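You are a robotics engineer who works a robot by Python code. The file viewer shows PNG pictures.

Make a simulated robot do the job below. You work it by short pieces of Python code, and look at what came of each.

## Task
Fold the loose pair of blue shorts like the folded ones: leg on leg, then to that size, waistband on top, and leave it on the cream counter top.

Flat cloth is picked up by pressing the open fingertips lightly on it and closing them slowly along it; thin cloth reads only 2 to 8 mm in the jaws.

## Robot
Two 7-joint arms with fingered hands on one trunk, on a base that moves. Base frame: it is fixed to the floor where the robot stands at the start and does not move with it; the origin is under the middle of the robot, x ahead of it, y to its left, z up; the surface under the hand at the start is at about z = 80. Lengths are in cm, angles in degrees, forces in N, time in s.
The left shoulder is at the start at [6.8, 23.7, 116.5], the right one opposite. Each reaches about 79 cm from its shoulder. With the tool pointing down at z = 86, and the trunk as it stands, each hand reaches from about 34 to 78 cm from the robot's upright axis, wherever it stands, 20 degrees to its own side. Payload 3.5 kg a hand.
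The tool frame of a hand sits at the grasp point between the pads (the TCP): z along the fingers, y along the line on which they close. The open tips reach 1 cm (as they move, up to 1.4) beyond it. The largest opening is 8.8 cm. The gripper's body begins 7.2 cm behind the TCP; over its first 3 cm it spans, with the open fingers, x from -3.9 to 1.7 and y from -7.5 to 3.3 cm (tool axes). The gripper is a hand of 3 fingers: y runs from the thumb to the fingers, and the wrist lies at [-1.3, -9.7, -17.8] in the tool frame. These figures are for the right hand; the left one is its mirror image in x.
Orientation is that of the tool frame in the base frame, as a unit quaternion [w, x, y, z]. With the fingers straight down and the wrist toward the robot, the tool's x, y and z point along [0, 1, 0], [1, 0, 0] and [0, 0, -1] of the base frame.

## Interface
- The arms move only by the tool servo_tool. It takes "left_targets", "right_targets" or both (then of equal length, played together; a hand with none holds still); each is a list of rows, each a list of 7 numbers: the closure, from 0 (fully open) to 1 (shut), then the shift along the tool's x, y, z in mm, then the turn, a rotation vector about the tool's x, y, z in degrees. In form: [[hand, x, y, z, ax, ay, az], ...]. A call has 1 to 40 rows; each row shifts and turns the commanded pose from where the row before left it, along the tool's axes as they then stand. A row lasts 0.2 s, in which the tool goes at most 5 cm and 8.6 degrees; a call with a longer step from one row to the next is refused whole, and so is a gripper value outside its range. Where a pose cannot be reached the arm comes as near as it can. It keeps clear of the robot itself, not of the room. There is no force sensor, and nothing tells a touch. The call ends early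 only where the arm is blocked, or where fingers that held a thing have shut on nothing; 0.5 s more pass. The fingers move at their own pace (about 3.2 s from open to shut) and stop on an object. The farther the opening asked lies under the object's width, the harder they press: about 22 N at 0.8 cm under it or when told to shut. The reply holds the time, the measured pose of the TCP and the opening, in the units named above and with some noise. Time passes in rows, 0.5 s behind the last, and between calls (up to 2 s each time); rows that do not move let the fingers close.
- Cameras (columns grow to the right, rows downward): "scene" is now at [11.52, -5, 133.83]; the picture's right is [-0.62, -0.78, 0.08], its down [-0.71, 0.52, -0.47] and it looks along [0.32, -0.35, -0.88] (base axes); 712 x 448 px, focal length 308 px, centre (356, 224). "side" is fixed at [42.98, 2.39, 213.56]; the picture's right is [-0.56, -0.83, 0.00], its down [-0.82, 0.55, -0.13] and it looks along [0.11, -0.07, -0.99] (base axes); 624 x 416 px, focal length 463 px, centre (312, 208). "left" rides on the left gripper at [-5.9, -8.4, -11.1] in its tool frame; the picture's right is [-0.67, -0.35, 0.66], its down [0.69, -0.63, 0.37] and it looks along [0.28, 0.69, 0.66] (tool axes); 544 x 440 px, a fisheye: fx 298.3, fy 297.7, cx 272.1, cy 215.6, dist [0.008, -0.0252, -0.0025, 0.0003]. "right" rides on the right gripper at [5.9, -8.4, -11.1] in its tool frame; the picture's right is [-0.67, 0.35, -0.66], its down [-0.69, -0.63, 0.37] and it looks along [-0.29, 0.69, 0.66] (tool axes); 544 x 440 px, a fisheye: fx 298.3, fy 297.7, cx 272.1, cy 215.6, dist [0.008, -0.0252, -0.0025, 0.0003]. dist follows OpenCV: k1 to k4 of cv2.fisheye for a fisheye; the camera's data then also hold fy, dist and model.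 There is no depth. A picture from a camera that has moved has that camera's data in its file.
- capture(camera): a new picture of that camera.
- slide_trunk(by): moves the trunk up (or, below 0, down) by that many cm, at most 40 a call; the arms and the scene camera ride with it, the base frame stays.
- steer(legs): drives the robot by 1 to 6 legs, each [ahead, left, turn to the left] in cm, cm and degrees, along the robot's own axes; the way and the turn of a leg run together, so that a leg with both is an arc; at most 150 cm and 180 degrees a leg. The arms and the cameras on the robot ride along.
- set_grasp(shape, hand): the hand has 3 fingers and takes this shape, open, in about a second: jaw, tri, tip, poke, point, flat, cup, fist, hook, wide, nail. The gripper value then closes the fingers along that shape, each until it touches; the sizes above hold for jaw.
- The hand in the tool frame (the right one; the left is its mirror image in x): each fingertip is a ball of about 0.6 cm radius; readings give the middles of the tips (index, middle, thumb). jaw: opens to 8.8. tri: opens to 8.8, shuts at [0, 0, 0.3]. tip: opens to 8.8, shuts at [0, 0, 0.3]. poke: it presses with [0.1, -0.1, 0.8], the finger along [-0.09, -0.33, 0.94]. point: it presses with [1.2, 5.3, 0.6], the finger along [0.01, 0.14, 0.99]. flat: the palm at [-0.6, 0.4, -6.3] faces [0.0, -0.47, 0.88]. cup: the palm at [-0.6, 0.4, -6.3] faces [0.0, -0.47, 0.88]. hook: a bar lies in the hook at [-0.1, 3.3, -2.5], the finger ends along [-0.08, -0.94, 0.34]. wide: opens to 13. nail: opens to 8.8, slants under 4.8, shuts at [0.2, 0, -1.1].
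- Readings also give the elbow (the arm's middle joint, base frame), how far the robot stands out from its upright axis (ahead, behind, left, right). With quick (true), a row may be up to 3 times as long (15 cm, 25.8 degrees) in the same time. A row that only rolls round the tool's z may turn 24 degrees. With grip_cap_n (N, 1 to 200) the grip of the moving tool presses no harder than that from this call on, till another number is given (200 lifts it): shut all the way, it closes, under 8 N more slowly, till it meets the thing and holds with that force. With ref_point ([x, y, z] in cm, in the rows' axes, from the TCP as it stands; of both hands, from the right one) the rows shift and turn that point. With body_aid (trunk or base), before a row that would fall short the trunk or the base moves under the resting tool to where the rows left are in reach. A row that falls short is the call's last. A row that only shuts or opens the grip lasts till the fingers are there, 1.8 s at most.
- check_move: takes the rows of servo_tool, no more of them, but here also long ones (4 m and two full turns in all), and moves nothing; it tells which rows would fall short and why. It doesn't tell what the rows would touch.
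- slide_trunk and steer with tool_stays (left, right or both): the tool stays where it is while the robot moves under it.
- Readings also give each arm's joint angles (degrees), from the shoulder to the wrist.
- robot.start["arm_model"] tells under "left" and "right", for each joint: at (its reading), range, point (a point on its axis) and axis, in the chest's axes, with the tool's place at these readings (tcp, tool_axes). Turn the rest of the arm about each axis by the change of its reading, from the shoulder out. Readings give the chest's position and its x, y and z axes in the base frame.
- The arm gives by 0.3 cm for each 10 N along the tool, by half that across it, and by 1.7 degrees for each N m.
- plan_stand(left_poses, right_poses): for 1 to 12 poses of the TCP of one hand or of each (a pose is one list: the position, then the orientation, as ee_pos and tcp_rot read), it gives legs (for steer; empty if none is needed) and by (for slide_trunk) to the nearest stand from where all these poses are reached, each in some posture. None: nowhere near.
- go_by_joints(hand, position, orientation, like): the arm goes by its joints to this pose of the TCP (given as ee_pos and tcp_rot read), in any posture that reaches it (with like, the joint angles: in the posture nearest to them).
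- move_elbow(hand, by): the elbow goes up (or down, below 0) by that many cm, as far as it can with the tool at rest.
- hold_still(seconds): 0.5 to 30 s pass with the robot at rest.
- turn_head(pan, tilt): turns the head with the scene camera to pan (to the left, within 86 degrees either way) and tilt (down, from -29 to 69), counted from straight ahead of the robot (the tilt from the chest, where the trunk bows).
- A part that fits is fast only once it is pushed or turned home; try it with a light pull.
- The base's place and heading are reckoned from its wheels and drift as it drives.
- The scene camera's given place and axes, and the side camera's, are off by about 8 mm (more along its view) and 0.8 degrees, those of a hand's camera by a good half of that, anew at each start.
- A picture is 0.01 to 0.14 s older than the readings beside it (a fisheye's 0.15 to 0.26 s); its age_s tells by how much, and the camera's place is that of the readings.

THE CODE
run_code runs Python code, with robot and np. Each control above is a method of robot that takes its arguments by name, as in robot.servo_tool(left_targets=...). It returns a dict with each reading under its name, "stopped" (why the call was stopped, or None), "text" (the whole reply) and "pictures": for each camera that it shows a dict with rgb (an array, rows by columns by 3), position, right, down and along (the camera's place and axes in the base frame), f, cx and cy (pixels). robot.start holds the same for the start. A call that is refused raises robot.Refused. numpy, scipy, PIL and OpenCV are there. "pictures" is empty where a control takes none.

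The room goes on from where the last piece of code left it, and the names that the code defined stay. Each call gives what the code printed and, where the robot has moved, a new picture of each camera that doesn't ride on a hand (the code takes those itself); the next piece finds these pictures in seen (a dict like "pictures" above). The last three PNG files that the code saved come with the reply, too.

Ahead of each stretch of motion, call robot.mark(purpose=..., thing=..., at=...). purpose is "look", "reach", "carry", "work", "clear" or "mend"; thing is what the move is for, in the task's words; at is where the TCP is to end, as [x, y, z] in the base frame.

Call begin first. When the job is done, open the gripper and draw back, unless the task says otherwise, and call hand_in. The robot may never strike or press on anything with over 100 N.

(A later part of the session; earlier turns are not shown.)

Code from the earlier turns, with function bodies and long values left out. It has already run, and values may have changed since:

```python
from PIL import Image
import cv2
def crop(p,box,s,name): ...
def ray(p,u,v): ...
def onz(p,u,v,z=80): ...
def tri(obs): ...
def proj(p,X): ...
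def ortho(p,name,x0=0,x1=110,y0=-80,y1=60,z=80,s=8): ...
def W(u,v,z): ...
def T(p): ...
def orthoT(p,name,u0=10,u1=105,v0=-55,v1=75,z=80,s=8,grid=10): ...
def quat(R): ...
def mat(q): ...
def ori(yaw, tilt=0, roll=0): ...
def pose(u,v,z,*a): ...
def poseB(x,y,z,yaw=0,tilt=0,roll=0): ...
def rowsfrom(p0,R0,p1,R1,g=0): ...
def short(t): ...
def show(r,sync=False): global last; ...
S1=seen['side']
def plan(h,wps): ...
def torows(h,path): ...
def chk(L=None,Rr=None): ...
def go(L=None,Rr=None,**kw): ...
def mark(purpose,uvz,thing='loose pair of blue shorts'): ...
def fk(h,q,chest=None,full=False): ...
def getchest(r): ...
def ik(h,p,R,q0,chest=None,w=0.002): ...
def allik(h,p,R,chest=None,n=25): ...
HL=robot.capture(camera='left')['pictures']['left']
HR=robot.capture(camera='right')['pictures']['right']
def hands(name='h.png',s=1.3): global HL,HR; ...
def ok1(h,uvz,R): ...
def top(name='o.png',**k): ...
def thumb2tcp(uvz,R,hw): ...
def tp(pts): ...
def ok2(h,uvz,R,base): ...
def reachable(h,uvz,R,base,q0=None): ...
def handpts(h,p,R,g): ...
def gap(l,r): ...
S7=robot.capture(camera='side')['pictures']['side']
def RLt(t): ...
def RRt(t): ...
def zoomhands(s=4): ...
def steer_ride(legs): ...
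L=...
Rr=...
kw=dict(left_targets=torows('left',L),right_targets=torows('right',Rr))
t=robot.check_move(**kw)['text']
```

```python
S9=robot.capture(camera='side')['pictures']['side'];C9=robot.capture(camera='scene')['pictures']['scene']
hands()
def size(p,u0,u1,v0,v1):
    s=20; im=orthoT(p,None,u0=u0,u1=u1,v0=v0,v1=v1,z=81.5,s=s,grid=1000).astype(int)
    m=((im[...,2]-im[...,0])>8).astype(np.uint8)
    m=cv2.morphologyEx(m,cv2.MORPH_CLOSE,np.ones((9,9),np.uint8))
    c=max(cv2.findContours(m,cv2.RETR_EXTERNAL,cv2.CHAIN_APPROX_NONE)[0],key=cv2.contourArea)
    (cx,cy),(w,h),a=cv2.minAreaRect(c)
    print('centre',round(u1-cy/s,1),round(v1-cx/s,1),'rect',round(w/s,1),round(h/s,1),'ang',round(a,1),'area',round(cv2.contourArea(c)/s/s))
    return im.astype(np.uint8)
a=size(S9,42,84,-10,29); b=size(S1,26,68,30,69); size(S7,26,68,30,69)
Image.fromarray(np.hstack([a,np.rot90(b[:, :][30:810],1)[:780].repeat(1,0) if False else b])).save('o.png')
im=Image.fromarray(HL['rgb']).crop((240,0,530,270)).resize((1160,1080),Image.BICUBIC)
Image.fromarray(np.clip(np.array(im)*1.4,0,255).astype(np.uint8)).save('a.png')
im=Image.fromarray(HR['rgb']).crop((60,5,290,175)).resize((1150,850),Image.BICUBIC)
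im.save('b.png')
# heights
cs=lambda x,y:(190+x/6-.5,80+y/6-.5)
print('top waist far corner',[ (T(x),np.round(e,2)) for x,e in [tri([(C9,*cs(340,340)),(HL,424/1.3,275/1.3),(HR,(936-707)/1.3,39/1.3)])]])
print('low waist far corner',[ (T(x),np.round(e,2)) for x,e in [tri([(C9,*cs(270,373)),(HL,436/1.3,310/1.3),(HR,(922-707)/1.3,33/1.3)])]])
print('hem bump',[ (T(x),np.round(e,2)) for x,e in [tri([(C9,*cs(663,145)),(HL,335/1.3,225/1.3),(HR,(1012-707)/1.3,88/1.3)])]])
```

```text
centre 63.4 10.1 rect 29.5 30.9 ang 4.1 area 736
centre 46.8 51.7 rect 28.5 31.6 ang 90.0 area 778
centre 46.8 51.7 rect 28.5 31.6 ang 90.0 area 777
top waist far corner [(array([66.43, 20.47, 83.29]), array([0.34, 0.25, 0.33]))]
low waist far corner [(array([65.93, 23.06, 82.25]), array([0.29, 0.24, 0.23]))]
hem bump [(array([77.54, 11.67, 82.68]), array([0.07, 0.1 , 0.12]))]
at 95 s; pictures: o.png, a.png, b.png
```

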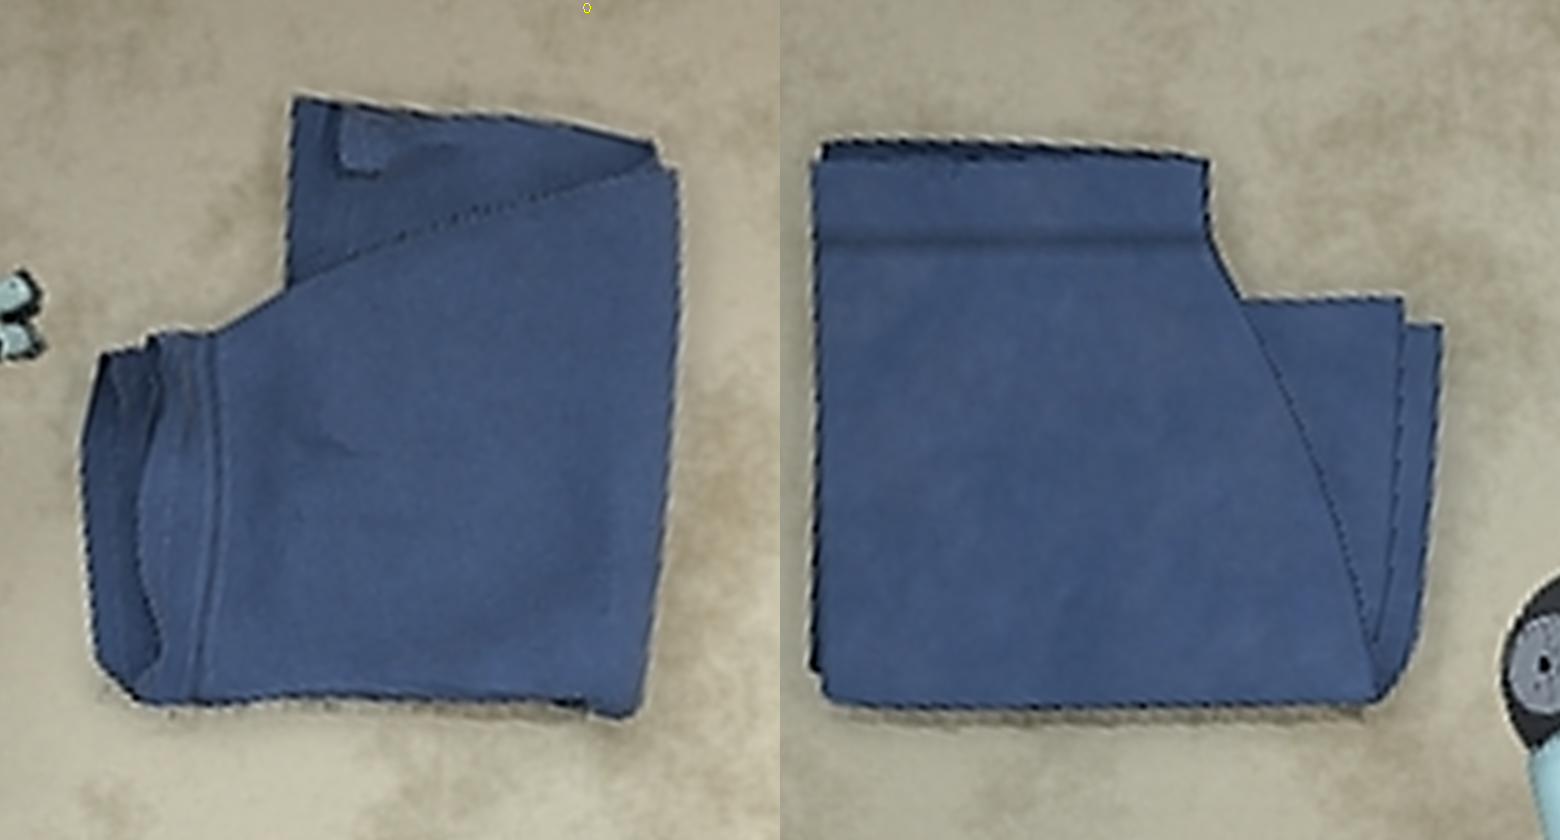

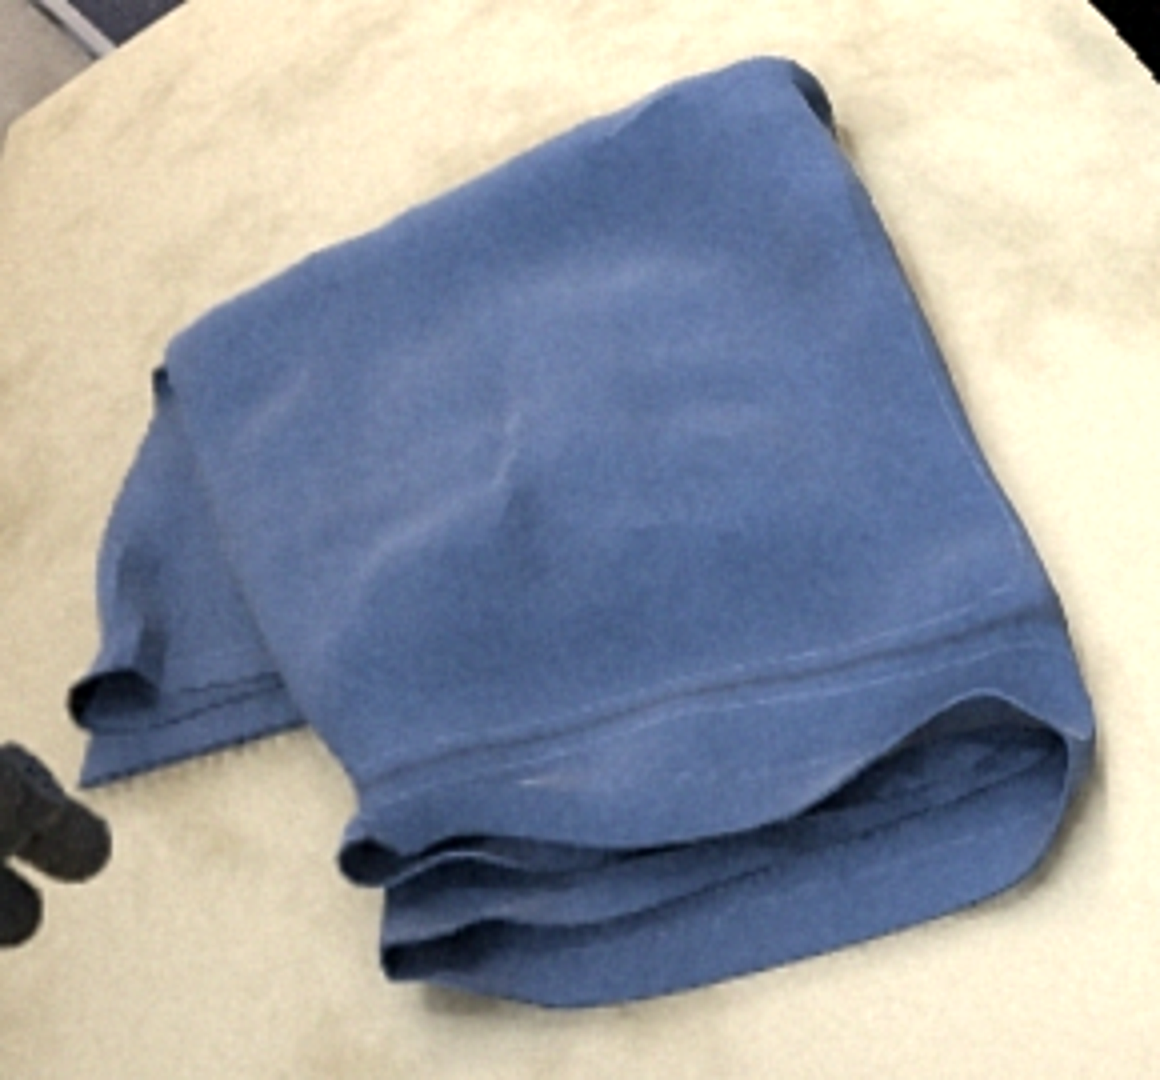

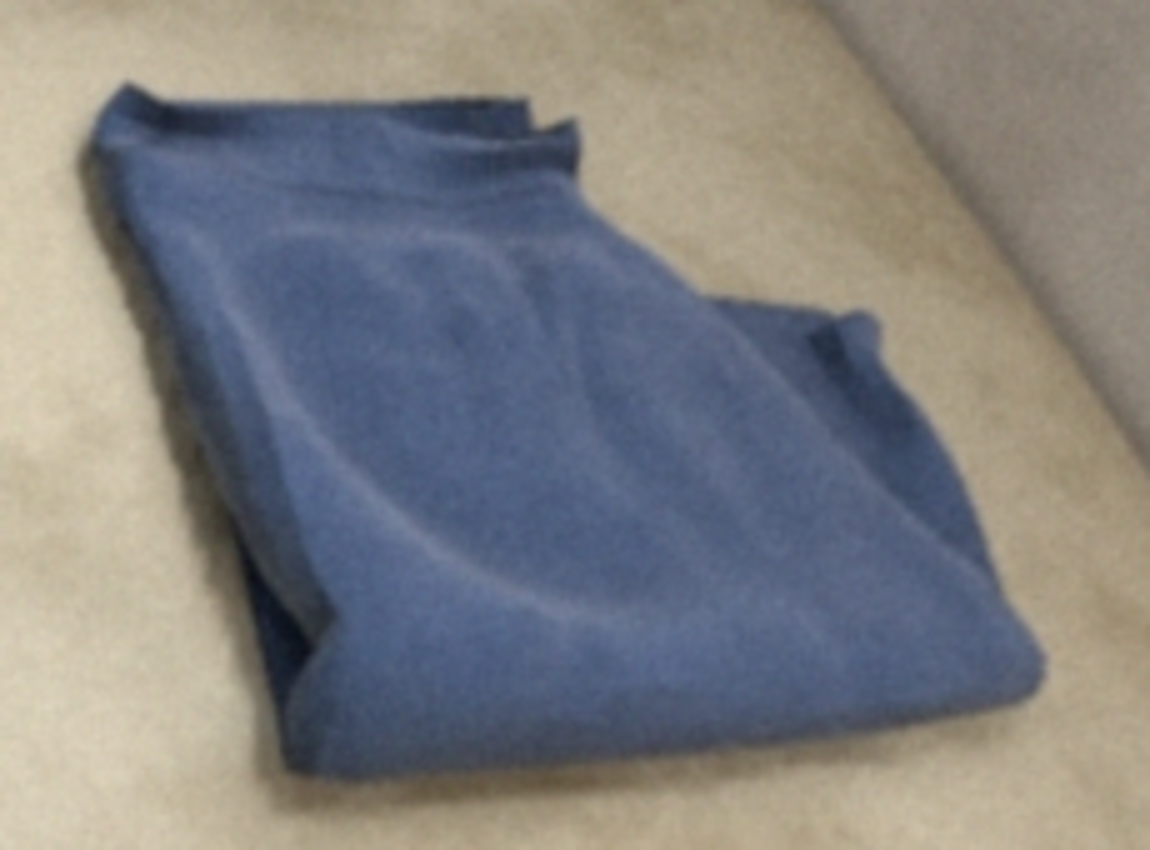

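```python
L=plan('left',[((50,32,100),ori(-30,0),0.0,5)])
t=robot.check_move(left_targets=torows('left',L))['text']; print(t)
if 'every row' in t:
    mark('clear',(50,32,100))
    r=go(L)
S10=robot.capture(camera='side')['pictures']['side']
size(S10,42,84,-10,27)
```

```text
every row is in reach
left fingertips at the last pose, as now bent (base frame): [[60.5, 9.0, 99.7], [61.8, 9.8, 99.7], [55.5, 16.1, 99.7]]
t 96.6 stopped None base [-1.4, 0.25, -20.2] uv [-1.4  -0.25] trunk [-14.5, 30.9]
  left uvz [ 50.37  31.87 100.1 ] err [ 0.37 -0.13  0.1 ] [-0.32 -0.12  0.17] w 8.16 tips [[-0.49, 4.82, 0.3], [0.87, 5.02, 0.29], [0.13, -4.93, 0.05]]
     q [55.2, 92.5, -18.4, 110.1, 121.4, -82.3, 30.3] elbow [ 18.71  51.89 109.4 ]
  right uvz [ 42.26 -18.96  97.98] err [ 0.26  0.04 -0.02] [-0.    0.03  0.04] w 8.28 tips [[0.5, 4.9, 0.23], [-0.8, 4.99, 0.44], [0.06, -5.01, 0.06]]
     q [94.4, 93.7, -58.9, 141.8, 100.1, -76.4, 78.9] elbow [ 20.89 -50.39 114.7 ]
  chest [  3.47  -0.18 106.16] pitch 14.7 out [58.0, 25.0, 59.0, 56.0]
centre 63.4 10.1 rect 29.5 30.9 ang 4.1 area 736
at 97 s; pictures: scene, side
```

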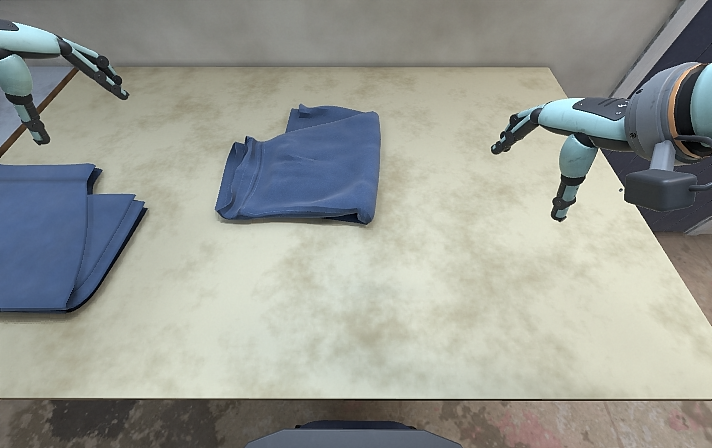

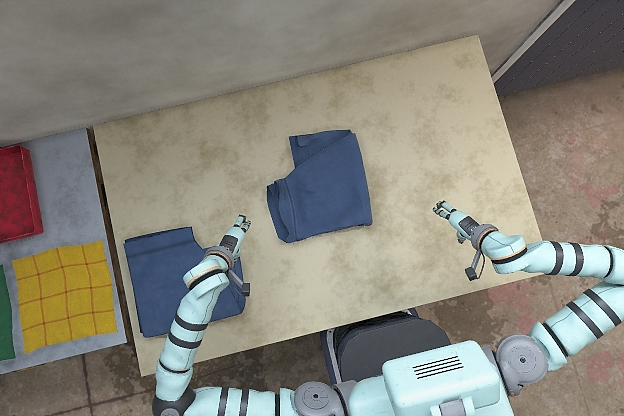

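Request:
hand_in()

```text
Handed in.
```

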